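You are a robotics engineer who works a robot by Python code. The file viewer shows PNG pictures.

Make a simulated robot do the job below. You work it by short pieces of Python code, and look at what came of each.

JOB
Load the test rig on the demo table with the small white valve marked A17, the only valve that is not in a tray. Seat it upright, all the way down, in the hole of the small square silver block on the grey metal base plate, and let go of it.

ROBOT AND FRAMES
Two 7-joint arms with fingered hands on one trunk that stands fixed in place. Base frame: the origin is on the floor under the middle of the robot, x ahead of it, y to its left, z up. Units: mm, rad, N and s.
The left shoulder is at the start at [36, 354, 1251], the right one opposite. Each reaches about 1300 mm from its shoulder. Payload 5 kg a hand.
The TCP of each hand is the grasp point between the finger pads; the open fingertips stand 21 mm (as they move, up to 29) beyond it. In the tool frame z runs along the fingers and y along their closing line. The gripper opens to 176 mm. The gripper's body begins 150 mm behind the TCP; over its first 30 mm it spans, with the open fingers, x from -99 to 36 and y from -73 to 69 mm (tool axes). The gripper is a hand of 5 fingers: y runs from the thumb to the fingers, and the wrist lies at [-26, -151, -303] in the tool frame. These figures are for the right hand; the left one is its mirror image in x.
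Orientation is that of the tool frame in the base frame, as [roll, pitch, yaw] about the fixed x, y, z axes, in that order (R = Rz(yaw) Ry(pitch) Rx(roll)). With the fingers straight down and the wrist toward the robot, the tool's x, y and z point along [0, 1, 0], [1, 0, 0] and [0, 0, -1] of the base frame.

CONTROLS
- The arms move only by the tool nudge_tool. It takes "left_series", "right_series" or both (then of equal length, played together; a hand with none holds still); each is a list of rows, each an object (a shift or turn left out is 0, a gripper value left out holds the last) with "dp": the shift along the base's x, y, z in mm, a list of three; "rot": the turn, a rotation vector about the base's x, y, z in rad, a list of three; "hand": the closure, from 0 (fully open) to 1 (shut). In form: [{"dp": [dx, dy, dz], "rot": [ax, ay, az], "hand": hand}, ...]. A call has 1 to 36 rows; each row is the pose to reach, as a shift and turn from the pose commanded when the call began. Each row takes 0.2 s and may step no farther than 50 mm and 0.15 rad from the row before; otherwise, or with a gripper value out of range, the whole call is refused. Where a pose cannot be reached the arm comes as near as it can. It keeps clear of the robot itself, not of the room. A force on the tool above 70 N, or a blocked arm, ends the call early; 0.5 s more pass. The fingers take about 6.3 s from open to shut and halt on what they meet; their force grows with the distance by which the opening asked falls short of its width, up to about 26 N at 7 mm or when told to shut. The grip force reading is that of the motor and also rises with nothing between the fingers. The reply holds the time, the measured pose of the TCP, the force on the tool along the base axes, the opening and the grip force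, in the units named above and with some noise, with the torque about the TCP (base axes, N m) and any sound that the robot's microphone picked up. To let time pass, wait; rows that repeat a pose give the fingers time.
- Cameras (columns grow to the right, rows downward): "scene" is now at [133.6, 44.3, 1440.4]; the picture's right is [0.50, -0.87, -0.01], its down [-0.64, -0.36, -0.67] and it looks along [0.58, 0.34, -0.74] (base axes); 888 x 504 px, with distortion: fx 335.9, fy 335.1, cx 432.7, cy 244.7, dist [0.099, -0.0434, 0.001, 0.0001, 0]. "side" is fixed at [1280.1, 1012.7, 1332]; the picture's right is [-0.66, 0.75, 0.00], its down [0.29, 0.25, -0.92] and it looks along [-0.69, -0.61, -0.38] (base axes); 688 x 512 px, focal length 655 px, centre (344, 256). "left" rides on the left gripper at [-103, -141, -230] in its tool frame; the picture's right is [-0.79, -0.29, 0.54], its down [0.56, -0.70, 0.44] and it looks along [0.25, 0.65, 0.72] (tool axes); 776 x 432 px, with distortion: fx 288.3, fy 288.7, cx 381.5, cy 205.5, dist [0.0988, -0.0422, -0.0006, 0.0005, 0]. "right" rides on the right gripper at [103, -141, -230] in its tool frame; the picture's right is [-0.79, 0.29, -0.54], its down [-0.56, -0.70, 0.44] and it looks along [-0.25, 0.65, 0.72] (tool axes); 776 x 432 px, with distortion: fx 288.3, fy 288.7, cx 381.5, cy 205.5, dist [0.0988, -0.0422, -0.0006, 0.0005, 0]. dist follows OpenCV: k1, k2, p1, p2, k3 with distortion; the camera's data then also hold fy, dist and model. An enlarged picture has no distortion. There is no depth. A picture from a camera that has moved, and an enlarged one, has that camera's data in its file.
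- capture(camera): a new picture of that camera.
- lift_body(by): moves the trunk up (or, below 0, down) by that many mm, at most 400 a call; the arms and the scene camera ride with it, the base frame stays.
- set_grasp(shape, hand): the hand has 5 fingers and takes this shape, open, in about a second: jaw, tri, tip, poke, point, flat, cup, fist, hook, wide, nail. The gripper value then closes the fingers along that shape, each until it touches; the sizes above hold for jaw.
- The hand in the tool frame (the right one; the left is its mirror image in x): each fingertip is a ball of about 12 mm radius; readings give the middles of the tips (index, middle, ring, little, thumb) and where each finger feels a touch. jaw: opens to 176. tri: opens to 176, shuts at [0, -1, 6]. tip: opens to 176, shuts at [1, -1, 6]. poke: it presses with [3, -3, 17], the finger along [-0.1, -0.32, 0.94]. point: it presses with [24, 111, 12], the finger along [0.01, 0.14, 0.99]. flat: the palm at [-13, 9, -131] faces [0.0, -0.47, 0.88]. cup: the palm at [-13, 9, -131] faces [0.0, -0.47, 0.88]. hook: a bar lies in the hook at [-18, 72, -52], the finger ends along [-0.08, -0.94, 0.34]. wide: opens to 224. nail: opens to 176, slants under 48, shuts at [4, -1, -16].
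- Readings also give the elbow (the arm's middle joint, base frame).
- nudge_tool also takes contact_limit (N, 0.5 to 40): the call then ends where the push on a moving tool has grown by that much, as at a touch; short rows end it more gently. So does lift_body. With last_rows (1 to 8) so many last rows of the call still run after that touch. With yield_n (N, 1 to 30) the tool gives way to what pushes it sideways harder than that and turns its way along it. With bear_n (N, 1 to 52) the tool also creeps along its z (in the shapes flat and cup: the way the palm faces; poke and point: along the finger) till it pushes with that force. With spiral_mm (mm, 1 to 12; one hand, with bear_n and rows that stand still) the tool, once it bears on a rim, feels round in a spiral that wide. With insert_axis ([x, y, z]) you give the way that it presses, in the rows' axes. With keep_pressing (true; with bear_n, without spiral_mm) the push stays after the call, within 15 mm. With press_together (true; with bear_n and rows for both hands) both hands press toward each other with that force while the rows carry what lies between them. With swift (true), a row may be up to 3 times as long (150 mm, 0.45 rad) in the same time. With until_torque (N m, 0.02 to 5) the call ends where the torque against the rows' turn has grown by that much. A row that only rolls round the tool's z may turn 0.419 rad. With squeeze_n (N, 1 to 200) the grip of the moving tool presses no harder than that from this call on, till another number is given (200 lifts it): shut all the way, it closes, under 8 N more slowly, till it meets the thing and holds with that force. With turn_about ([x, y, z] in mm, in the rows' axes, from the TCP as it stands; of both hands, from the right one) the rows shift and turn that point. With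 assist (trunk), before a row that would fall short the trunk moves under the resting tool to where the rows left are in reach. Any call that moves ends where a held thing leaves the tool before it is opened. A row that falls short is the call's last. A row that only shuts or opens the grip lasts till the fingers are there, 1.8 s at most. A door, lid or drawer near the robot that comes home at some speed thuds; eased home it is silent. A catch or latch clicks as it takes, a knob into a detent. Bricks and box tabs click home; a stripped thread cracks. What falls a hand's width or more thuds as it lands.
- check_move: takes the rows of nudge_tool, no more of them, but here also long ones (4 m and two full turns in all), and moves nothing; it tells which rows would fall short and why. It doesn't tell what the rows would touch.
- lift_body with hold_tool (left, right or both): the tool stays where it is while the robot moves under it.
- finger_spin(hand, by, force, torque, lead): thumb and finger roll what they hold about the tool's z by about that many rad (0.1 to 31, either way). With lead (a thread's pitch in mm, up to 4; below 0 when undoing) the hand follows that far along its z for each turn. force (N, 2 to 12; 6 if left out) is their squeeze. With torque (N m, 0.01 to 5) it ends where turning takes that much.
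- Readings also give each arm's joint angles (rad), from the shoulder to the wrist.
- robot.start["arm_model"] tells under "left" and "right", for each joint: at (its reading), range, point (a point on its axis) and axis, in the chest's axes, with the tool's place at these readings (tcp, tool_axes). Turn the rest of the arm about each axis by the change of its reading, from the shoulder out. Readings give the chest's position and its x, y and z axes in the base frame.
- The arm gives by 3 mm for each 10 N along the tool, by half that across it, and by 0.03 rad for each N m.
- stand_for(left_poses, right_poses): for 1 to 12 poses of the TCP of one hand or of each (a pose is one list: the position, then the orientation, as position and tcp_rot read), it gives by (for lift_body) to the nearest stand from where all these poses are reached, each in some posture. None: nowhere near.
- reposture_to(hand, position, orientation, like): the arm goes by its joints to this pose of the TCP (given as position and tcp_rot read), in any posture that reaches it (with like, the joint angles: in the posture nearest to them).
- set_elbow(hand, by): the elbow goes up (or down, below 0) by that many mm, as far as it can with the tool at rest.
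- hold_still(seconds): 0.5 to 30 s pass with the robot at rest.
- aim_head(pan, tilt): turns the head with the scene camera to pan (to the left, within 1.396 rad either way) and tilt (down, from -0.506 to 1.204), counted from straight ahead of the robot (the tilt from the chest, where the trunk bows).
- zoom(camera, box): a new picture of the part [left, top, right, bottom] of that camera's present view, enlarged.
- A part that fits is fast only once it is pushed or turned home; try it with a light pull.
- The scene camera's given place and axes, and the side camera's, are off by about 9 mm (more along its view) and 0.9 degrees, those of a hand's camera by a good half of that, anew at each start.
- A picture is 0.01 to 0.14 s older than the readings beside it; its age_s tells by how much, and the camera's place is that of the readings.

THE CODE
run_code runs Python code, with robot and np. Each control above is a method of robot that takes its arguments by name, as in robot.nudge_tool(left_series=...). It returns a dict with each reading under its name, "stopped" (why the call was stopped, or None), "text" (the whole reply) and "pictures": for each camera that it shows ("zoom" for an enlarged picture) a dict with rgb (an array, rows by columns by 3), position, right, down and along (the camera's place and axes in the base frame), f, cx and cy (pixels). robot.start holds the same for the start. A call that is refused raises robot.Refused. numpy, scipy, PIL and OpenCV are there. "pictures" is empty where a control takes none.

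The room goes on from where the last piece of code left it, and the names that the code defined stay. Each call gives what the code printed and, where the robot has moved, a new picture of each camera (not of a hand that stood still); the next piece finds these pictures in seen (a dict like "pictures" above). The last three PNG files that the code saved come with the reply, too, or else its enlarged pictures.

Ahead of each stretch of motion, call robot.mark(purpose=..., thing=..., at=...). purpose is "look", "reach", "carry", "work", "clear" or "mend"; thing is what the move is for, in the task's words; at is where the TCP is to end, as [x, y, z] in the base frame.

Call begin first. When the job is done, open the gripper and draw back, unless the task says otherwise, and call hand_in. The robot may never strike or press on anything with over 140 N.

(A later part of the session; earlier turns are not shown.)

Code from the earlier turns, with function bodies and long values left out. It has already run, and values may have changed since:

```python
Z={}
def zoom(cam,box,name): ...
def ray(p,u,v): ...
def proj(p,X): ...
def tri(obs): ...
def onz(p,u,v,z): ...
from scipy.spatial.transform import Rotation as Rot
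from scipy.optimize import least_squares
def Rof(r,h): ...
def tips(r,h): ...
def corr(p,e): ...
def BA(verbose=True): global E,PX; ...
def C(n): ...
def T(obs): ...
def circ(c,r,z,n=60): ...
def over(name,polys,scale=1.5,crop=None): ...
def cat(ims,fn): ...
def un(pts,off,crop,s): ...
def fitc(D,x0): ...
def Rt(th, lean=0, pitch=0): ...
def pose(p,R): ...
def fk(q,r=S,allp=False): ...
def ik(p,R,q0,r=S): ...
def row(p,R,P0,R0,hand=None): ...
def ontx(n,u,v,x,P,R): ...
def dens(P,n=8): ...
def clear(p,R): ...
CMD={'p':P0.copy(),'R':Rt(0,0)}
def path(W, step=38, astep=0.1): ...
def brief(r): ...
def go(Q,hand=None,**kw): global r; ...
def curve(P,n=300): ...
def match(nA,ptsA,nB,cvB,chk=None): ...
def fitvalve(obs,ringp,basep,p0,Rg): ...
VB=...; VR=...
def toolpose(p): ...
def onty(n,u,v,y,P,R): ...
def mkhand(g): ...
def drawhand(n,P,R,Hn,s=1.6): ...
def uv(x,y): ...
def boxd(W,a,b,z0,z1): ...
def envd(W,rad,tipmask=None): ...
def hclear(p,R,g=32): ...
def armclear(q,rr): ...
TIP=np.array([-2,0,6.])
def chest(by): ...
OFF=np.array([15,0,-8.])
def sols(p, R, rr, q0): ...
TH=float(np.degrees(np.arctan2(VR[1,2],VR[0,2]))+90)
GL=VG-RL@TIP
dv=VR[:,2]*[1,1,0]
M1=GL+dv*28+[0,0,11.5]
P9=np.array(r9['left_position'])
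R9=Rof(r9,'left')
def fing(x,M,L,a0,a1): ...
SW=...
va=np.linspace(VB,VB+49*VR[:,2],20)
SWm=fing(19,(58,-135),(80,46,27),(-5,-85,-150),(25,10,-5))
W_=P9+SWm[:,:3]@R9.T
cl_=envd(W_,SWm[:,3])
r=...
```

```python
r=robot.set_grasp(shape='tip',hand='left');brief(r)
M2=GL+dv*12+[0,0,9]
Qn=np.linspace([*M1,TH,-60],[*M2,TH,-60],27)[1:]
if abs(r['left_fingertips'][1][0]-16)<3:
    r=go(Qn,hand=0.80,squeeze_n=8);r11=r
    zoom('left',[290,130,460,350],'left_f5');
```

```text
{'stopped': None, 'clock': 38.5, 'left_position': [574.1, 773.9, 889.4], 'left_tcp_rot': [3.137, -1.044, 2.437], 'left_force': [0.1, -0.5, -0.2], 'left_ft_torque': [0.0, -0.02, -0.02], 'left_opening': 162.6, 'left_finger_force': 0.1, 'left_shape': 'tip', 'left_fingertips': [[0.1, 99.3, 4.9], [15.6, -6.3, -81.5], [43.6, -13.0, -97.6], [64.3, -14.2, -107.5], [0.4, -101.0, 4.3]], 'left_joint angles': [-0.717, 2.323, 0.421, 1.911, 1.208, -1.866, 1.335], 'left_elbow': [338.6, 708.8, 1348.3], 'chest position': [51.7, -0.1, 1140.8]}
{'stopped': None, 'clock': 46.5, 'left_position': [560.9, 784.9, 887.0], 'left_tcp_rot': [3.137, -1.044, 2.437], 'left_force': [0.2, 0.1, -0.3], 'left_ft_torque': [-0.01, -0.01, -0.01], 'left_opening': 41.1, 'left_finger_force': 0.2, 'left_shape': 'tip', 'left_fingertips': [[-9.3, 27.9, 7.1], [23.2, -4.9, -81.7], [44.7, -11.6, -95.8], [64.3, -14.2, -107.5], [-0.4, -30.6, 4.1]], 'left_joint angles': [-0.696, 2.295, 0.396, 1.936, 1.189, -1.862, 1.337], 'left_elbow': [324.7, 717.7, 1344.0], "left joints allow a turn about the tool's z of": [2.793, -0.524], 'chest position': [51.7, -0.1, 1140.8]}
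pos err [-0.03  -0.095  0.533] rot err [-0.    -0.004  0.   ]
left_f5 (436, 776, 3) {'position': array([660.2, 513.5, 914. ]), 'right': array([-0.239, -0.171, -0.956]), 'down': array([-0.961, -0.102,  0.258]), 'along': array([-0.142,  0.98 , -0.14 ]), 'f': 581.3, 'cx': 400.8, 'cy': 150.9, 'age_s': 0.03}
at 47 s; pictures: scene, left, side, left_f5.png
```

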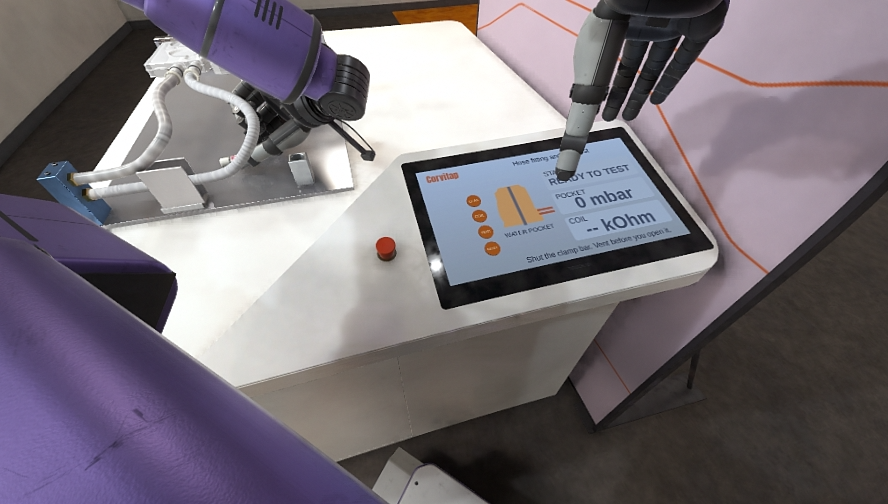

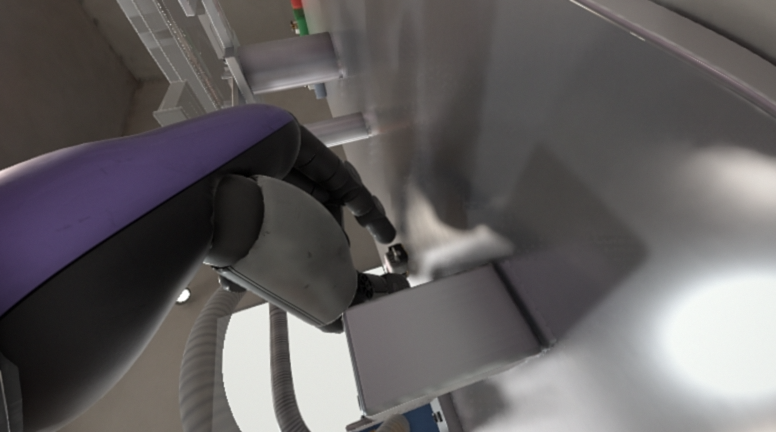

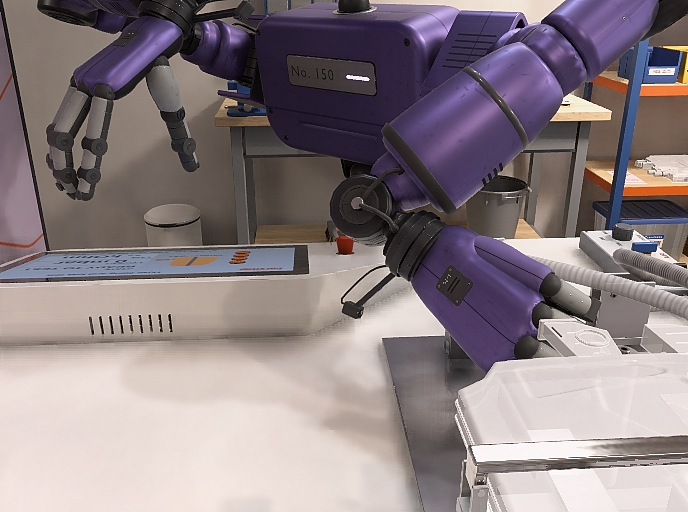

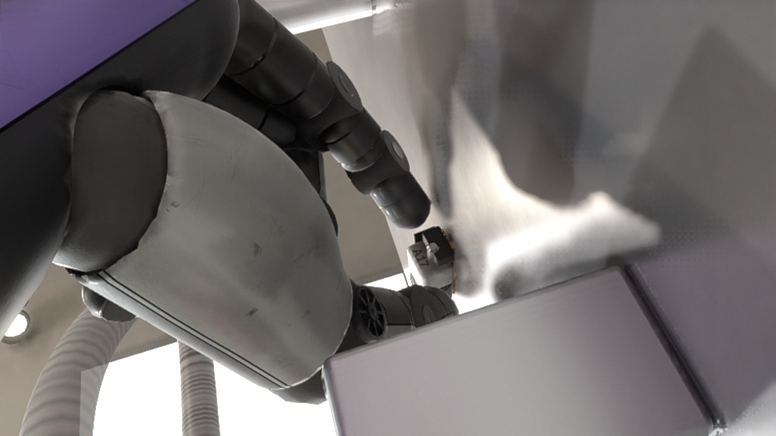

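```python
def Rt(th,lean=0,roll=0):
    # roll>0 raises the index side, about the level axis across the closing line
    t=np.radians(th);y=np.array([np.cos(t),np.sin(t),0]);z=np.array([0,0,-1.]);x=np.cross(y,z)
    return np.c_[x,y,z]@Rot.from_euler('x',-roll,degrees=True).as_matrix()@Rot.from_euler('y',-lean,degrees=True).as_matrix()
RL2=Rt(TH,-60,4.5);print(RL2[:,1])
ft=np.array([[-8.2,23,5.5],[-2.6,-21.5,5.5]])
GL2=VB+VR[:,2]*31+[0,0,1.5]-RL2@ft.mean(0);print(GL2,GL2+np.array(r11['left_fingertips'])[[0,4]]@RL2.T,hclear(GL2,RL2,29))
Qd=[[*(M2*0.5+GL2*0.5+[0,0,1]),TH,-60,2.2],[*(GL2+[0,0,3]),TH,-60,4.5],[*(GL2+[0,0,1.5]),TH,-60,4.5],[*GL2,TH,-60,4.5]]
ck=robot.check_move(left_series=[row(q[:3],Rt(*q[3:]),CMD['p'],CMD['R']) for q in Qd])['text'];print(ck)
if ck.startswith('every'):
    r=go(Qd,contact_limit=3);r12=r
    zoom('left',[340,200,450,320],'left_g1');zoom('scene',[212,125,282,180],'scene_g1');zoom('side',[440,240,600,380],'side_g1');
```

```text
[0.649 0.757 0.078]
[549.335 793.18  880.08 ] [[566.89  815.966 870.701]
 [527.062 772.341 875.29 ]] {'hose1': 7, 'hose2': 84, 'block': 20, 'post': 52, 'hous': 63, 'clip': 76, 'cons': 80, 'plate': 17}
every row is in reach
left fingertips at the last pose, as now bent (base frame): [[568.0, 816.0, 871.0], [588.0, 746.0, 940.0], [584.0, 739.0, 964.0], [582.0, 735.0, 988.0], [527.0, 772.0, 875.0]]
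clock: 50.5
left_position: [549.7, 792.2, 881.3]
left_tcp_rot: [2.976, -1.041, 2.572]
left_force: [0.3, 0.0, 0.0]
left_ft_torque: [-0.01, 0.01, -0.02]
left_opening: 39.8
left_finger_force: 0.0
left_shape: tip
left_fingertips: [[-7.4, 29.3, 6.7], [23.0, -7.4, -83.2], [44.7, -11.6, -95.8], [64.3, -14.2, -107.5], [-0.4, -30.6, 4.1]]
left_joint angles: [-0.696, 2.29, 0.365, 1.983, 1.134, -1.89, 1.428]
left_elbow: [327.8, 718.7, 1343.4]
right_position: [720.8, 85.9, 1048.8]
right_tcp_rot: [-3.141, 0.002, 1.571]
right_force: [-0.8, -0.3, -0.6]
right_ft_torque: [0.02, -0.03, 0.02]
right_opening: 175.3
right_finger_force: 0.1
right_shape: jaw
right_fingertips: [[11.9, 99.6, 6.9], [-18.8, 100.3, 7.0], [-48.0, 101.3, -0.1], [-75.2, 97.9, -32.3], [0.0, -100.8, 3.6]]
right_joint angles: [2.084, 0.164, -1.527, 1.717, -1.847, 1.607, -1.6]
right_elbow: [513.8, -400.1, 1322.5]
left joints allow a turn about the tool's z of: [2.967, -0.524]
trunk travel left (down, up): [-300.0, 501.0]
chest position: [51.6, -0.1, 1140.8]
chest axes: [[0.9888, 0.0, -0.1493], [0.0, 1.0, -0.0001], [0.1493, 0.0001, 0.9888]]
head pan, tilt: [0.52, 0.819]
stopped in row 4 (left hand): the force on the tool changed by as much as was asked; the commanded pose now lies on the row's line, as far along as the tool got
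pos err [ 0.365 -0.98   1.22 ] rot err [ 0.004 -0.003 -0.004]
left_g1 (436, 776, 3) {'position': array([646.6, 521.5, 897.1]), 'right': array([-0.19 , -0.11 , -0.976]), 'down': array([-0.973, -0.114,  0.203]), 'along': array([-0.134,  0.987, -0.085]), 'f': 1062.4, 'cx': 338.8, 'cy': 20.2, 'age_s': 0.025}
scene_g1 (505, 888, 3) {'position': array([ 160.1,   44.2, 1328. ]), 'right': array([ 0.497, -0.868, -0.007]), 'down': array([-0.643, -0.363, -0.674]), 'along': array([ 0.583,  0.34 , -0.738]), 'f': 3125.8, 'cx': 2120.0, 'cy': 1089.1, 'age_s': 0.021}
side_g1 (512, 688, 3) {'position': array([1280.1, 1012.7, 1332. ]), 'right': array([-0.663,  0.748,  0.   ]), 'down': array([ 0.287,  0.254, -0.924]), 'along': array([-0.691, -0.613, -0.383]), 'f': 2394.7, 'cx': -299.7, 'cy': 58.5, 'age_s': 0.027}
at 51 s; pictures: scene, left, side, left_g1.png, scene_g1.png, side_g1.png
```

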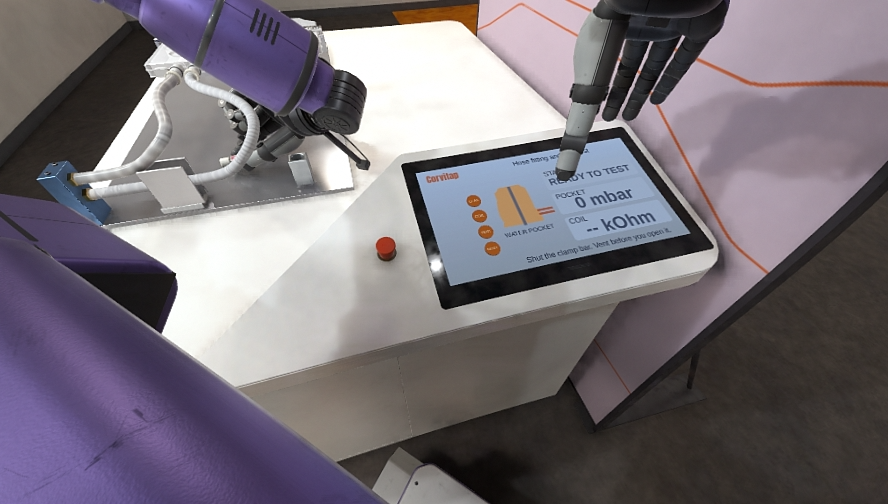

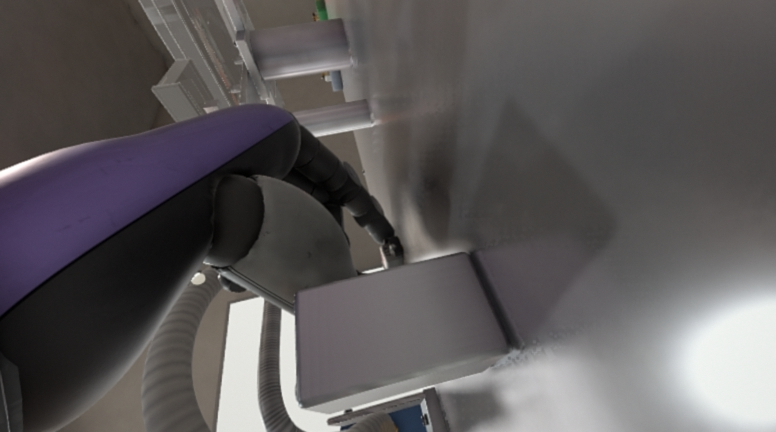

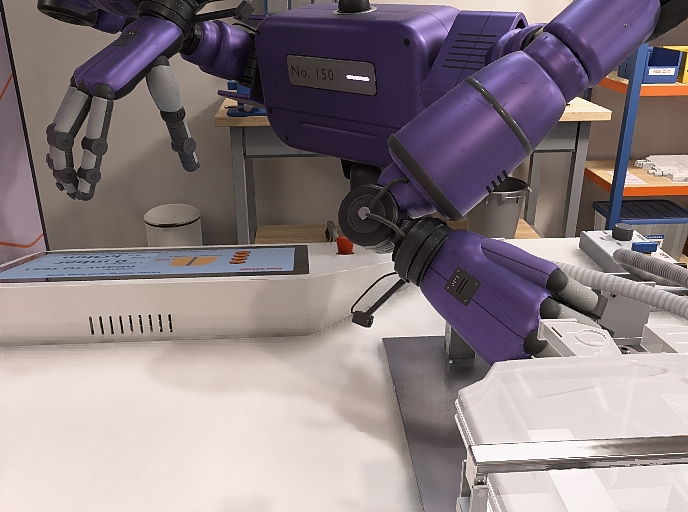

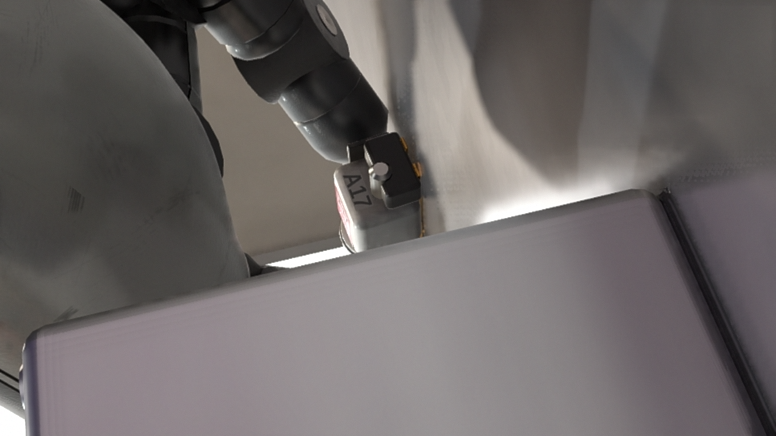

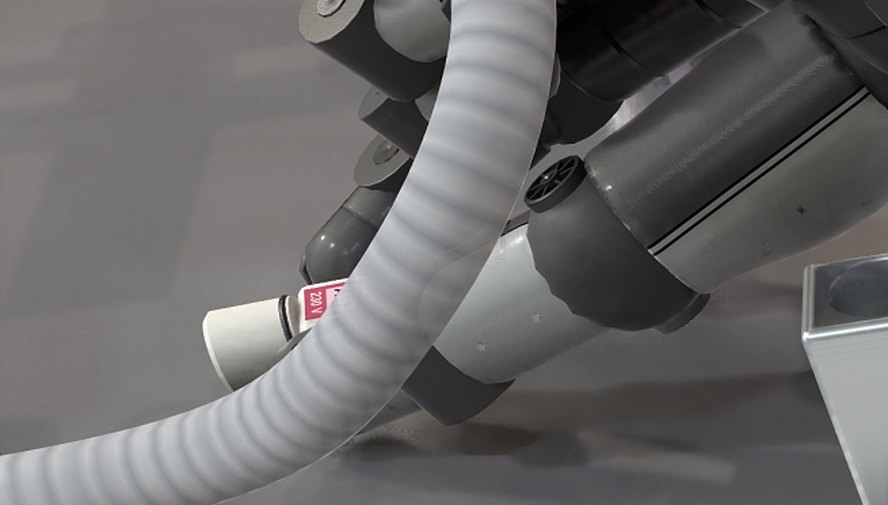

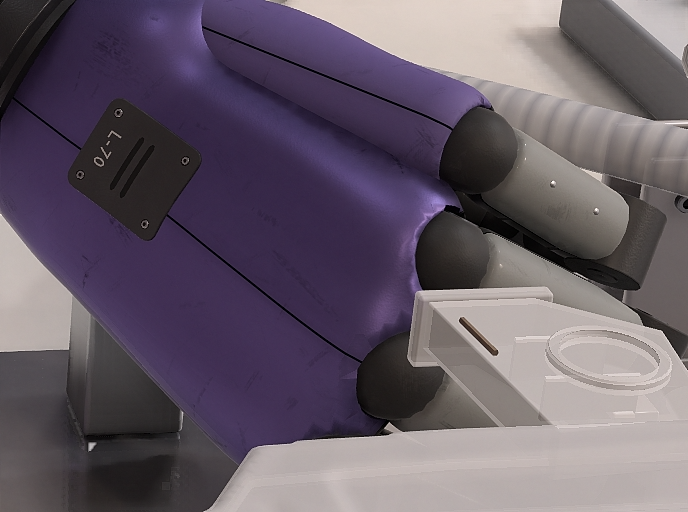

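```python
CMD['p']=np.array([GL2[0],GL2[1],881.2])
r=go([[GL2[0]+0.3,GL2[1]+0.5,880.0,TH,-60,4.5]]*2,hand=[0.86,1.0],squeeze_n=7);r13=r
zoom('left',[340,200,450,320],'left_g2');zoom('scene',[212,125,282,180],'scene_g2');
```

```text
clock: 53.9
left_position: [550.5, 793.6, 880.8]
left_tcp_rot: [2.978, -1.042, 2.573]
left_force: [0.6, 0.5, -0.5]
left_ft_torque: [-0.04, 0.02, 0.03]
left_opening: 36.6
left_finger_force: 0.0
left_shape: tip
left_fingertips: [[-3.0, 44.7, 6.9], [17.6, -8.2, -87.9], [42.7, -13.1, -100.7], [62.8, -15.0, -111.1], [-0.4, -13.2, 5.5]]
left_joint angles: [-0.698, 2.29, 0.365, 1.981, 1.134, -1.888, 1.429]
left_elbow: [328.9, 721.6, 1341.4]
right_position: [721.8, 85.3, 1047.3]
right_tcp_rot: [-3.141, 0.002, 1.571]
right_force: [0.4, -0.4, -0.6]
right_ft_torque: [-0.01, 0.0, -0.03]
right_opening: 175.3
right_finger_force: 0.0
right_shape: jaw
right_fingertips: [[11.9, 99.6, 6.9], [-18.8, 100.3, 7.0], [-48.0, 101.3, -0.1], [-75.2, 97.9, -32.3], [0.0, -100.8, 3.6]]
right_joint angles: [2.084, 0.166, -1.527, 1.717, -1.847, 1.607, -1.6]
right_elbow: [518.2, -398.5, 1324.2]
left joints allow a turn about the tool's z of: [2.967, -0.524]
trunk travel left (down, up): [-300.0, 501.0]
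chest position: [51.7, -0.1, 1140.8]
chest axes: [[0.9888, 0.0, -0.1494], [0.0, 1.0, -0.0001], [0.1494, 0.0001, 0.9888]]
head pan, tilt: [0.52, 0.819]
stopped in row 2 (left hand): the held thing left the tool; the commanded pose is now the measured one
pos err [ 0.865 -0.08   0.8  ] rot err [ 0.003 -0.002 -0.002]
left_g2 (436, 776, 3) {'position': array([647. , 522. , 894.4]), 'right': array([-0.193, -0.111, -0.975]), 'down': array([-0.972, -0.115,  0.206]), 'along': array([-0.135,  0.987, -0.086]), 'f': 1062.4, 'cx': 338.8, 'cy': 20.2, 'age_s': 0.029}
scene_g2 (505, 888, 3) {'position': array([ 160.4,   44.1, 1328. ]), 'right': array([ 0.497, -0.868, -0.007]), 'down': array([-0.643, -0.363, -0.674]), 'along': array([ 0.583,  0.34 , -0.738]), 'f': 3125.8, 'cx': 2120.0, 'cy': 1089.1, 'age_s': 0.026}
at 54 s; pictures: scene, left, side, left_g2.png, scene_g2.png
```

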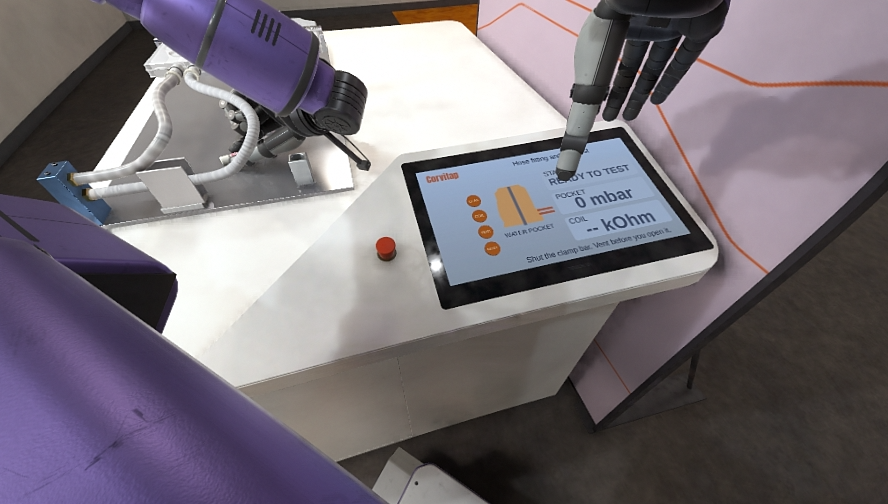

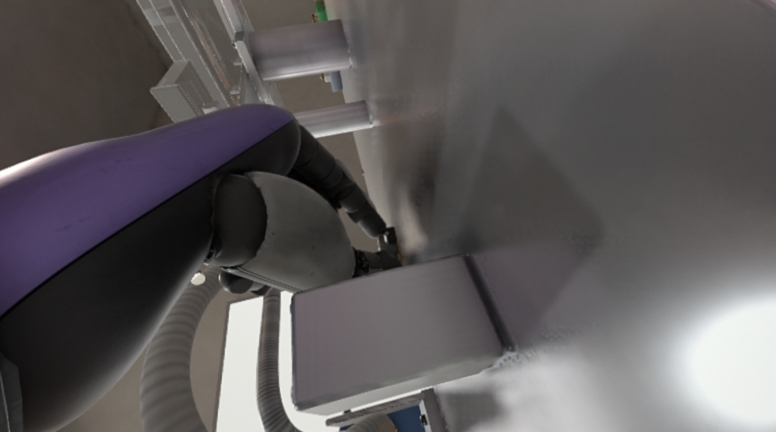

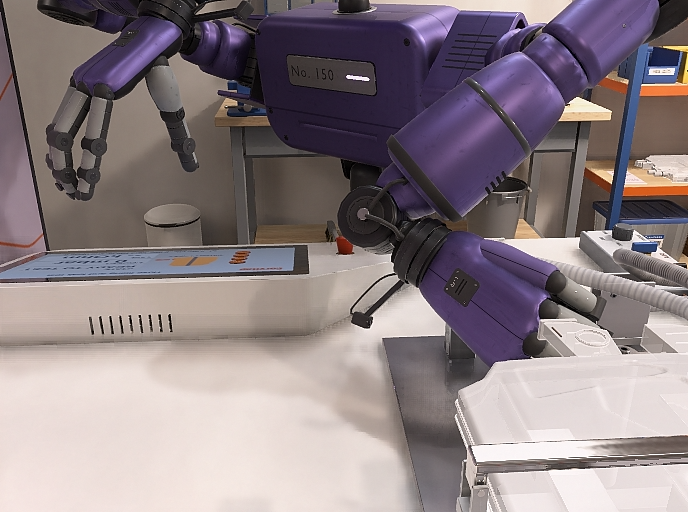

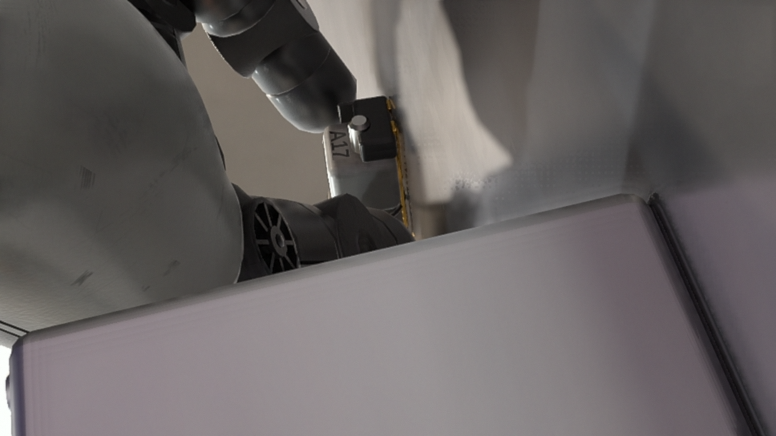

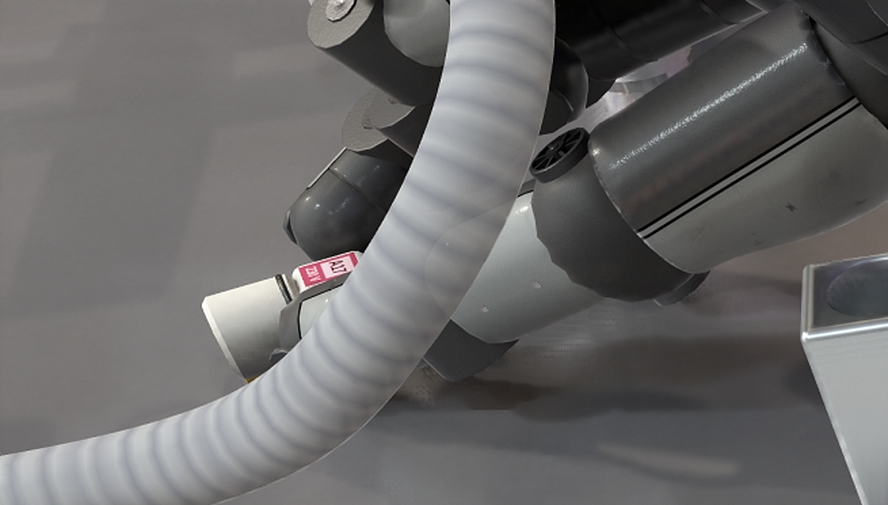

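```python
zoom('left',[362,215,412,265],'left_g3');zoom('scene',[215,145,250,172],'scene_g3')
Pn,Rn=toolpose(Z['left_g3']);print(Pn,Pn+np.array(r13['left_fingertips'])[[0,4]]@Rn.T)
```

```text
left_g3 (436, 776, 3) {'position': array([647.8, 520.1, 896.6]), 'right': array([-0.192, -0.109, -0.975]), 'down': array([-0.973, -0.113,  0.204]), 'along': array([-0.132,  0.988, -0.084]), 'f': 2531.1, 'cx': 339.6, 'cy': -83.5, 'age_s': 0.04}
scene_g3 (505, 888, 3) {'position': array([ 160.2,   44.3, 1328. ]), 'right': array([ 0.497, -0.868, -0.007]), 'down': array([-0.643, -0.363, -0.674]), 'along': array([ 0.583,  0.34 , -0.738]), 'f': 4906.3, 'cx': 3277.2, 'cy': 1477.6, 'age_s': 0.036}
[551.827 792.005 882.884] [[577.886 829.02  880.535]
 [539.935 785.23  878.722]]
at 55 s; pictures: left_g3.png, scene_g3.png
```

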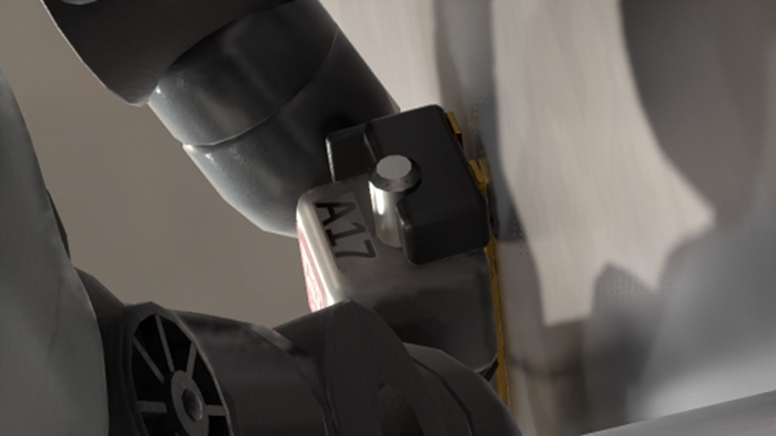

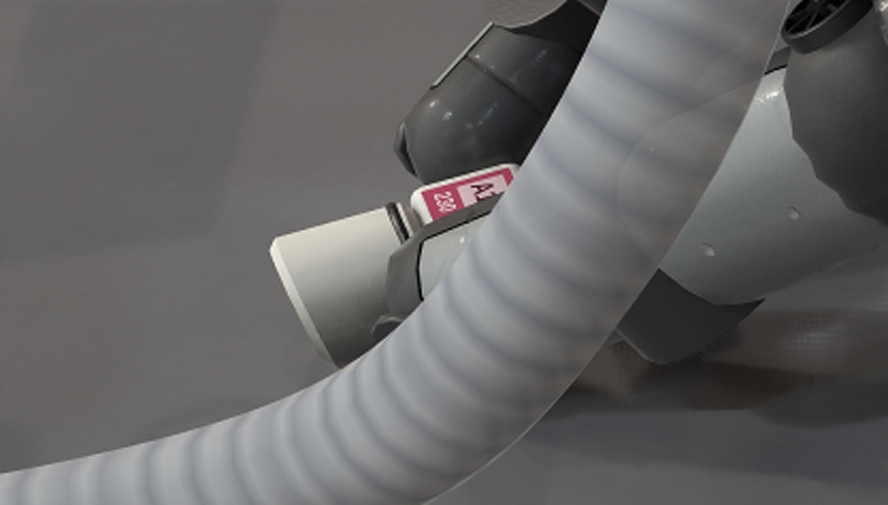

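```python
r=robot.hold_still(seconds=0.5);brief(r);r14=r
zoom('left',[362,215,412,265],'left_g4');zoom('scene',[215,145,250,172],'scene_g4');
```

```text
{'stopped': None, 'clock': 55.3, 'left_position': [550.0, 792.4, 879.9], 'left_tcp_rot': [2.978, -1.042, 2.573], 'left_force': [-0.2, -0.1, 0.0], 'left_mean force': [-0.1, 0.08, 0.46], 'left_ft_torque': [0.02, -0.02, -0.01], 'left_opening': 23.5, 'left_finger_force': 7.5, 'left_shape': 'tip', 'left_fingertips': [[-2.2, 34.2, 7.0], [16.5, -6.2, -85.8], [43.7, -12.7, -99.6], [63.9, -14.1, -110.9], [0.5, -10.3, 5.1]], 'left_touch': [[-2.1, 24.3, 5.0], None, None, None, [0.7, 1.7, 7.6]], 'left_joint angles': [-0.7, 2.29, 0.367, 1.981, 1.134, -1.888, 1.429], 'left_elbow': [328.9, 721.6, 1341.4], 'chest position': [51.7, -0.1, 1140.8]}
left_g4 (436, 776, 3) {'position': array([647.8, 520.1, 896.5]), 'right': array([-0.192, -0.109, -0.975]), 'down': array([-0.973, -0.113,  0.204]), 'along': array([-0.132,  0.988, -0.084]), 'f': 2531.1, 'cx': 339.6, 'cy': -83.5, 'age_s': 0.018}
scene_g4 (505, 888, 3) {'position': array([ 160.3,   44.3, 1328. ]), 'right': array([ 0.497, -0.868, -0.007]), 'down': array([-0.643, -0.363, -0.674]), 'along': array([ 0.583,  0.34 , -0.738]), 'f': 4906.3, 'cx': 3277.2, 'cy': 1477.6, 'age_s': 0.014}
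at 55 s; pictures: scene, left, side, left_g4.png, scene_g4.png
```

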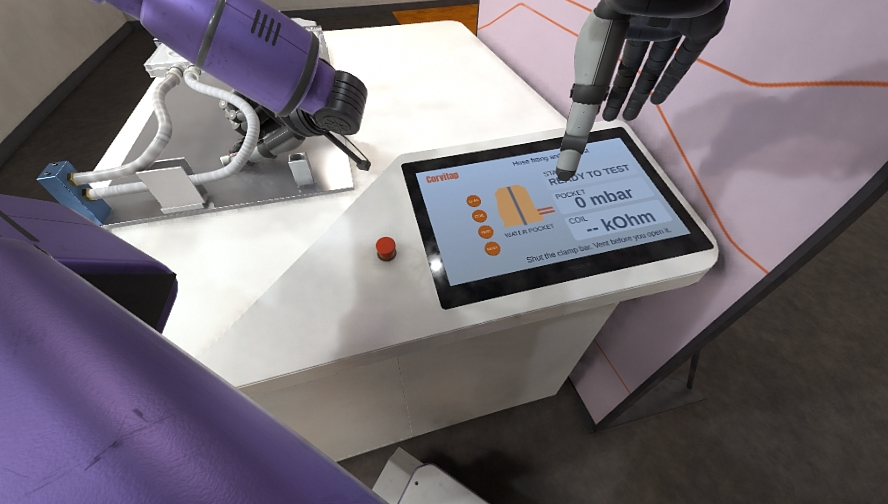

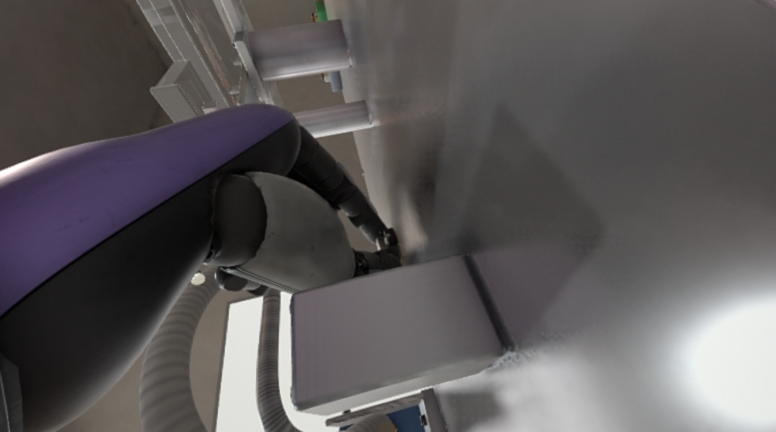

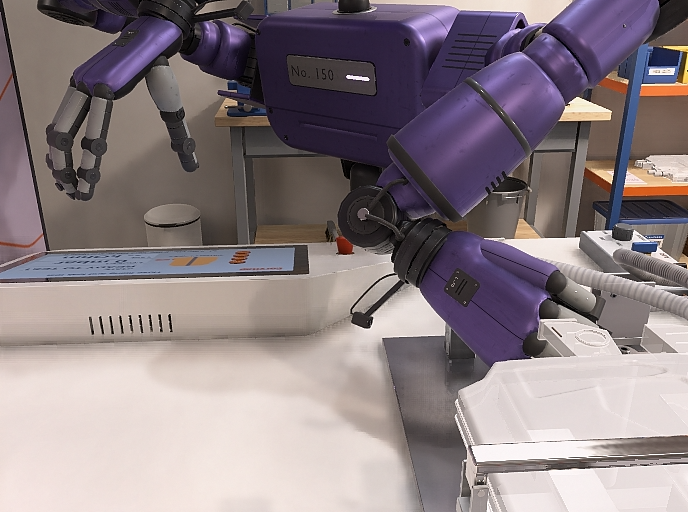

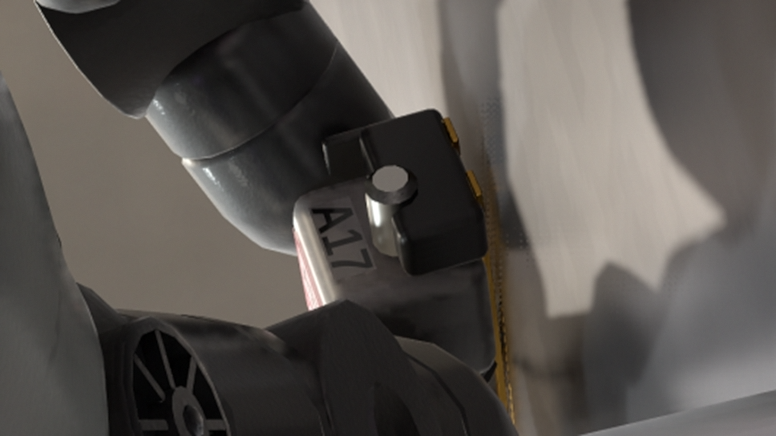

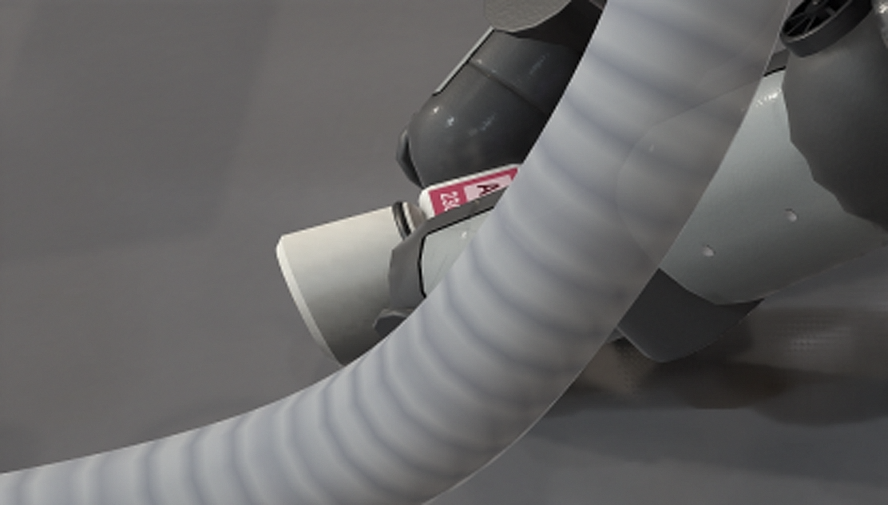

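```python
P14=np.array(r14['left_position']);R14=Rof(r14,'left')
vb,vr,e_=fitvalve([('pin','left_g4',388,178),('plate','left_g4',323,140),('blade1','left_g4',447,131),('blade2','left_g4',472,184),('labBL','scene_g4',426,193),('labTL','scene_g4',516,167)],
[('scene_g4',398,209),('scene_g4',408,232)],[('scene_g4',278,249),('scene_g4',293,302),('scene_g4',322,350)],VB,VR)
print(vb,vr,e_);print('touch in valve frame',(P14+np.array([r14['left_touch'][0],r14['left_touch'][4]])@R14.T-vb)@vr,'axis in tool',R14.T@vr[:,2],'base',R14.T@(vb-P14))
CMD['p']=P14.copy();CMD['R']=R14.copy()
X1=P14+dv*110+[0,0,8]
Q=path([[*P14,TH,-60,4.5],[*(P14+dv*12+[0,0,2.5]),TH,-60,4.2],[*(P14+dv*50+[0,0,6]),TH,-59.5,2],[*X1,TH,-58,0]],step=18)
print([min(hclear(q[:3],Rt(*q[3:]),30).values()) for q in Q],hclear(X1,Rt(TH,-58)))
ck=robot.check_move(left_series=[row(q[:3],Rt(*q[3:]),CMD['p'],CMD['R']) for q in Q])['text'];print(ck)
if ck.startswith('every'):
    robot.mark(purpose='mend',thing='small white valve A17',at=[float(a) for a in X1])
    r=go(Q);r15=r
    zoom('left',[362,215,412,265],'left_h1');zoom('left',[345,205,445,305],'left_h2');zoom('scene',[235,115,315,175],'scene_h3');
```

```text
[527.193 814.469 874.548] [[ 0.007  0.378  0.925]
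 [ 0.086  0.922 -0.378]
 [-0.996  0.082 -0.026]] 0.7896743408190071
touch in valve frame [[-2.878 12.807 34.038]
 [-3.541 -7.494 23.429]] axis in tool [-0.518  0.314 -0.795] base [11.069  1.419 30.188]
[9, 11, 15, 22, 25, 27, 29, 29, 29] {'hose1': 65, 'hose2': 181, 'block': 30, 'post': 74, 'hous': 53, 'clip': 162, 'cons': 68, 'plate': 29}
every row is in reach
left fingertips at the last pose, as now bent (base frame): [[652.0, 750.0, 882.0], [678.0, 674.0, 947.0], [673.0, 672.0, 977.0], [670.0, 672.0, 1001.0], [624.0, 716.0, 885.0]]
{'stopped': None, 'clock': 57.8, 'left_position': [633.0, 718.9, 888.1], 'left_tcp_rot': [-3.137, -1.013, 2.43], 'left_force': [-0.5, 0.3, -0.2], 'left_ft_torque': [-0.01, -0.01, 0.01], 'left_opening': 22.0, 'left_finger_force': 6.3, 'left_shape': 'tip', 'left_fingertips': [[-0.1, 34.6, 6.7], [15.0, -4.1, -102.6], [44.1, -7.8, -114.4], [64.5, -8.4, -122.9], [1.4, -10.4, 5.0]], 'left_touch': [[-0.8, 24.2, 5.1], None, None, None, [1.3, 0.8, 6.9]], 'left_joint angles': [-0.806, 2.438, 0.522, 1.787, 1.295, -1.852, 1.339], 'left_elbow': [391.3, 662.3, 1347.7], "left joints allow a turn about the tool's z of": [2.618, -0.349], 'chest position': [51.7, -0.0, 1140.9]}
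pos err [-0.501 -1.936  0.2  ] rot err [-0.001  0.002  0.001]
left_h1 (436, 776, 3) {'position': array([732.7, 449.8, 924.2]), 'right': array([-0.217, -0.194, -0.957]), 'down': array([-0.966, -0.097,  0.239]), 'along': array([-0.139,  0.976, -0.166]), 'f': 2531.1, 'cx': 339.6, 'cy': -83.5, 'age_s': 0.037}
left_h2 (436, 776, 3) {'position': array([732.7, 449.8, 924.2]), 'right': array([-0.217, -0.194, -0.957]), 'down': array([-0.966, -0.097,  0.239]), 'along': array([-0.139,  0.976, -0.166]), 'f': 1271.9, 'cx': 329.1, 'cy': 2.1, 'age_s': 0.037}
scene_h3 (505, 888, 3) {'position': array([ 160.3,   44.3, 1328. ]), 'right': array([ 0.497, -0.868, -0.007]), 'down': array([-0.643, -0.363, -0.674]), 'along': array([ 0.583,  0.34 , -0.738]), 'f': 2858.4, 'cx': 1750.7, 'cy': 1083.0, 'age_s': 0.033}
at 58 s; pictures: scene, left, side, left_h1.png, left_h2.png, scene_h3.png
```

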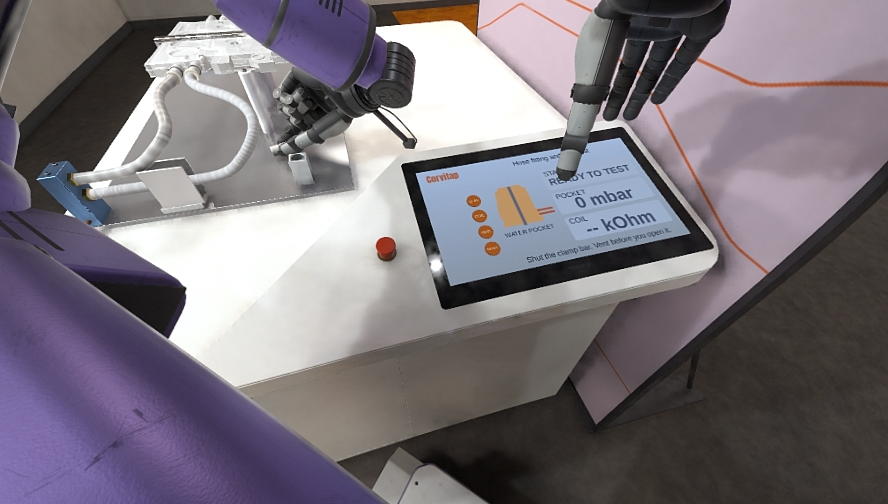

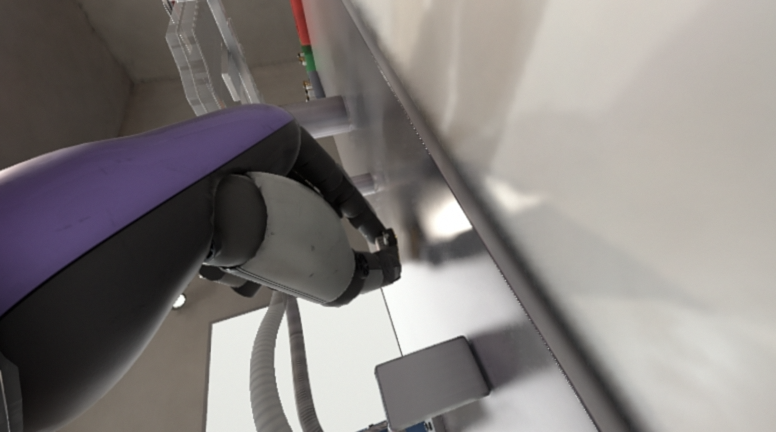

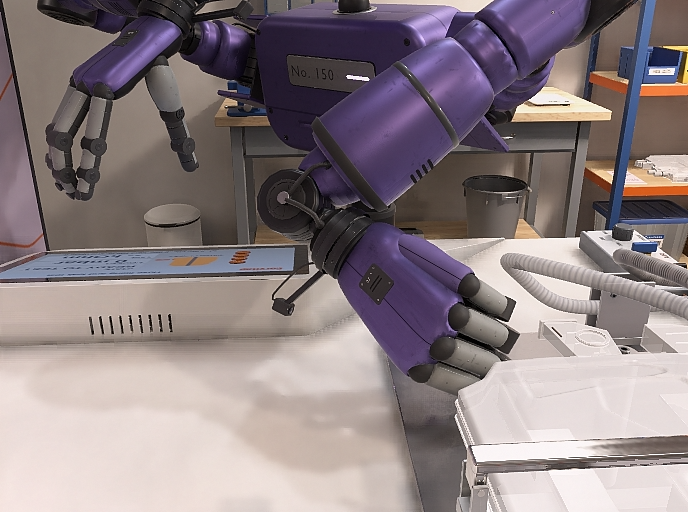

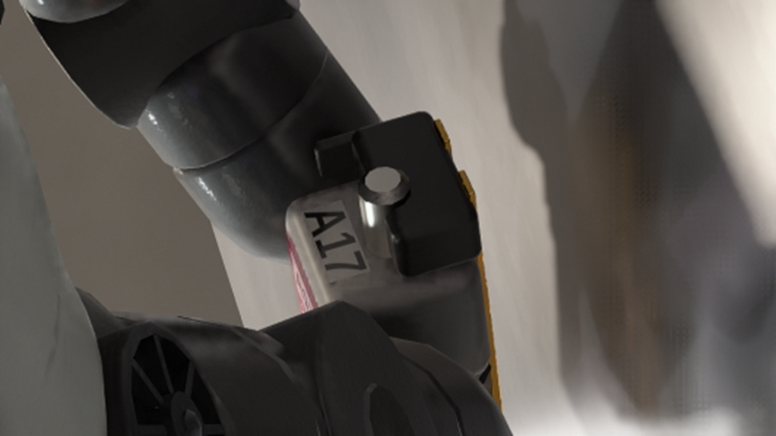

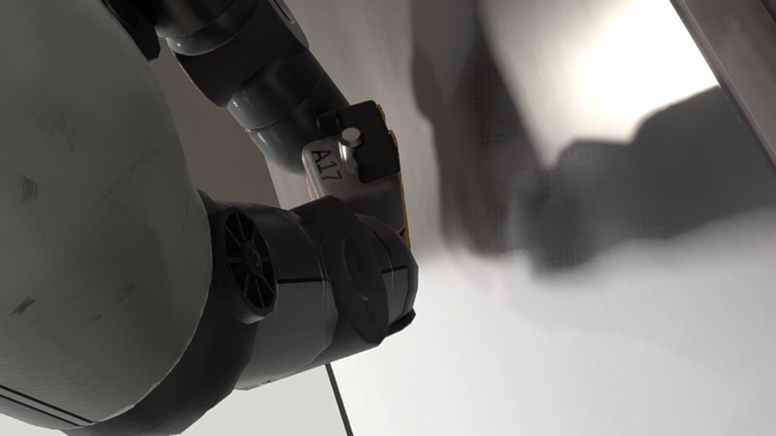

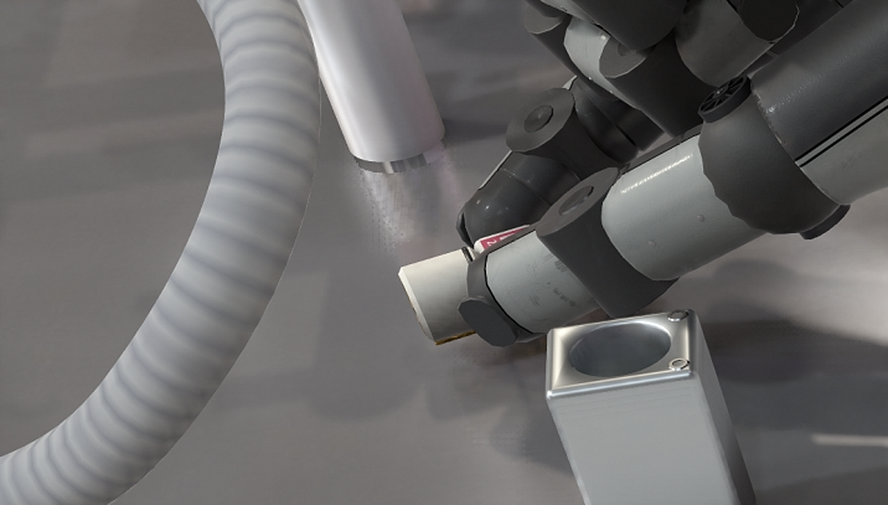

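```python
P15=np.array(r15['left_position']);R15=Rof(r15,'left')
vb2,vr2,e_=fitvalve([('pin','left_h1',382,179),('plate','left_h1',315,143),('blade1','left_h1',439,134),('blade2','left_h1',464,186),('labBL','scene_h3',478,242),('labTL','scene_h3',529,226)],
[('scene_h3',464,251),('scene_h3',469,260)],[('scene_h3',399,274),('scene_h3',412,310),('scene_h3',432,340)],P15+R15@R14.T@(vb-P14),R15@R14.T@vr)
print(vb2,vr2,e_);at=R15.T@vr2[:,2];bt=R15.T@(vb2-P15);print(at,bt)
def upang(at):
    s=least_squares(lambda x:Rt(0,x[0],x[1])@at-[0,0,1],[30,15]);return s.x
ln_,ro_=upang(at);print(ln_,ro_)
q15=np.array(r15['left_joint angles'])
for xy in [(780,540),(800,560),(830,560)]:
  for th in (25,35,45):
    R=Rt(th,ln_,ro_);p=np.r_[xy,851]-R@bt;q,e_=ik(p-OFF,R,q15,r15)
    R2=Rt(th,-30);p2=np.r_[xy,882]-R2@TIP;q2,e2=ik(p2-OFF,R2,q15,r15)
    print(xy,th,hclear(p,R),q.round(2),armclear(q,r15),'|',min(hclear(p2,R2).values()),q2.round(2))
```

```text
[611.595 746.77  879.468] [[ 0.006  0.465  0.885]
 [-0.02   0.885 -0.464]
 [-1.    -0.015  0.014]] 0.39331520086665683
[-0.503  0.223 -0.835] [10.89   7.283 33.731]
31.089814233370344 12.868383436585795
(780, 540) 25 {'hose1': 15, 'hose2': 114, 'block': 71, 'post': 139, 'hous': 93, 'clip': 140, 'cons': 121, 'plate': 38} [-0.65  1.58  0.69  2.18  0.76 -0.69  1.57] 46 | 59 [-0.79  2.43  0.76  1.87  1.21 -1.48  1.34]
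(780, 540) 35 {'hose1': 39, 'hose2': 153, 'block': 61, 'post': 150, 'hous': 110, 'clip': 167, 'cons': 110, 'plate': 38} [-0.71  1.65  0.71  2.25  0.58 -0.89  1.9 ] 61 | 59 [-0.82  2.49  0.77  1.78  1.3  -1.56  1.43]
(780, 540) 45 {'hose1': 53, 'hose2': 195, 'block': 54, 'post': 165, 'hous': 132, 'clip': 202, 'cons': 94, 'plate': 38} [-0.77  1.75  0.74  2.3   0.5  -1.11  2.16] 81 | 59 [-0.86  2.54  0.78  1.68  1.39 -1.64  1.51]
(800, 560) 25 {'hose1': 10, 'hose2': 106, 'block': 78, 'post': 122, 'hous': 71, 'clip': 140, 'cons': 149, 'plate': 38} [-0.67  1.61  0.69  2.11  0.81 -0.64  1.54] 35 | 59 [-0.8   2.43  0.75  1.81  1.2  -1.45  1.3 ]
(800, 560) 35 {'hose1': 31, 'hose2': 142, 'block': 72, 'post': 132, 'hous': 87, 'clip': 162, 'cons': 136, 'plate': 38} [-0.72  1.66  0.72  2.19  0.6  -0.84  1.87] 47 | 59 [-0.83  2.49  0.76  1.72  1.29 -1.53  1.38]
(800, 560) 45 {'hose1': 54, 'hose2': 185, 'block': 62, 'post': 145, 'hous': 107, 'clip': 196, 'cons': 120, 'plate': 38} [-0.77  1.75  0.75  2.24  0.52 -1.05  2.12] 65 | 59 [-0.87  2.54  0.77  1.62  1.37 -1.61  1.46]
(830, 560) 25 {'hose1': 19, 'hose2': 122, 'block': 85, 'post': 130, 'hous': 74, 'clip': 155, 'cons': 159, 'plate': 38} [-0.74  1.69  0.73  2.04  0.8  -0.6   1.59] 27 | 59 [-0.83  2.47  0.75  1.73  1.21 -1.42  1.26]
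(830, 560) 35 {'hose1': 42, 'hose2': 154, 'block': 83, 'post': 137, 'hous': 84, 'clip': 178, 'cons': 143, 'plate': 38} [-0.78  1.73  0.76  2.12  0.61 -0.8   1.9 ] 37 | 59 [-0.86  2.52  0.77  1.63  1.3  -1.51  1.34]
(830, 560) 45 {'hose1': 71, 'hose2': 196, 'block': 77, 'post': 148, 'hous': 101, 'clip': 210, 'cons': 132, 'plate': 38} [-0.82  1.82  0.78  2.17  0.53 -1.02  2.14] 58 | 59 [-0.92  2.56  0.82  1.52  1.35 -1.62  1.41]
at 58 s; pictures: none, as the robot has not moved
```

```python
SD=np.array([770,545,851.]);TS=37
RS=Rt(TS,ln_,ro_);PS=SD+[0,0,9]-RS@bt;print(PS)
Q=path([[*CMD['p'],TH,-58,0],[680,665,900,47,-35,3],[730,598,905,42,0,8],[*PS,TS,ln_,ro_]],step=30,astep=0.115)
def vlow(p,R):
    b=p+R@bt;a=R@at;return min(b[2],(b+49*a)[2])-12*np.sqrt(max(0,1-a[2]**2))
for q in Q: 
    c_=hclear(q[:3],Rt(*q[3:]));print(q.round(),min(c_.items(),key=lambda t:t[1]),round(vlow(q[:3],Rt(*q[3:]))))
ck=robot.check_move(left_series=[row(q[:3],Rt(*q[3:]),CMD['p'],CMD['R']) for q in Q])['text'];print(ck)
if ck.startswith('every') and min(min(hclear(q[:3],Rt(*q[3:])).values()) for q in Q)>20:
    robot.mark(purpose='mend',thing='small white valve A17',at=[float(a) for a in PS-[0,0,9]])
    r=go(Q);r16=r
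    u=proj(C('side_v4'),SD+[0,0,30]);zoom('side',[u[0]-50,u[1]-40,u[0]+50,u[1]+40],'side_i1')
    zoom('left',[345,205,445,305],'left_i1')
    u=proj(corr(seen['scene'],E['scene']),SD+[0,0,30]);zoom('scene',[u[0]-30,u[1]-22,u[0]+30,u[1]+22],'scene_i1')
```

```text
[753.322 542.564 892.02 ]
[637. 717. 889.  49. -57.   0.] ('block', 30) 868
[641. 712. 890.  49. -55.   0.] ('block', 30) 868
[646. 706. 892.  49. -52.   1.] ('block', 29) 868
[653. 698. 894.  49. -49.   1.] ('block', 29) 869
[660. 690. 896.  48. -46.   2.] ('block', 29) 869
[668. 680. 898.  48. -42.   2.] ('block', 31) 869
[676. 670. 899.  47. -37.   3.] ('block', 35) 868
[684. 659. 901.  47. -32.   3.] ('block', 40) 868
[694. 648. 902.  46. -27.   4.] ('block', 48) 867
[703. 637. 903.  45. -21.   5.] ('block', 56) 867
[712. 626. 904.  44. -15.   6.] ('block', 65) 866
[720. 614. 905.  43.  -9.   7.] ('plate', 71) 866
[727. 603. 905.  42.  -2.   8.] ('plate', 71) 866
[734. 591. 905.  41.   4.   9.] ('plate', 70) 866
[739. 581. 903.  41.  10.   9.] ('plate', 73) 865
[743. 570. 901.  40.  15.  10.] ('hose1', 67) 864
[747. 561. 898.  39.  20.  11.] ('hose1', 55) 863
[750. 553. 896.  38.  25.  12.] ('hose1', 47) 861
[752. 547. 894.  37.  28.  12.] ('hose1', 40) 861
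[753. 543. 892.  37.  31.  13.] ('hose1', 34) 860
every row is in reach
left fingertips at the last pose, as now bent (base frame): [[783.0, 561.0, 894.0], [696.0, 583.0, 969.0], [676.0, 605.0, 963.0], [662.0, 623.0, 960.0], [748.0, 536.0, 885.0]]
{'stopped': None, 'clock': 62.9, 'left_position': [754.3, 543.5, 891.1], 'left_tcp_rot': [2.885, 0.527, 2.084], 'left_force': [-0.4, -0.3, -0.1], 'left_ft_torque': [0.01, 0.02, 0.0], 'left_opening': 22.1, 'left_finger_force': 7.2, 'left_shape': 'tip', 'left_fingertips': [[-1.2, 34.9, 7.2], [15.0, -4.1, -102.6], [44.1, -7.8, -114.4], [64.5, -8.4, -122.9], [0.9, -10.0, 3.9]], 'left_touch': [[-1.2, 24.0, 5.0], None, None, None, [2.7, 1.7, 5.4]], 'left_joint angles': [-0.654, 1.63, 0.688, 2.283, 0.576, -0.939, 1.911], 'left_elbow': [112.0, 850.7, 1155.5], "left joints allow a turn about the tool's z of": [0.698, -2.618], 'chest position': [50.5, -0.6, 1139.9]}
pos err [ 0.978  0.936 -0.92 ] rot err [-0.001  0.003 -0.001]
Traceback (most recent call last):
  File "code51", line 13, in <module>
    u=proj(C('side_v4'),SD+[0,0,30]);zoom('side',[u[0]-50,u[1]-40,u[0]+50,u[1]+40],'side_i1')
                                     ~~~~^^^^^^^^^^^^^^^^^^^^^^^^^^^^^^^^^^^^^^^^^^^^^^^^^^^^
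  File "code1", line 10, in zoom
    r=robot.zoom(camera=cam,box=box); p=r['pictures']['zoom']; Z[name]=p
Refused: 1414.8273420015605 is not a number from 0 to 688
at 63 s; pictures: scene, left, side
```

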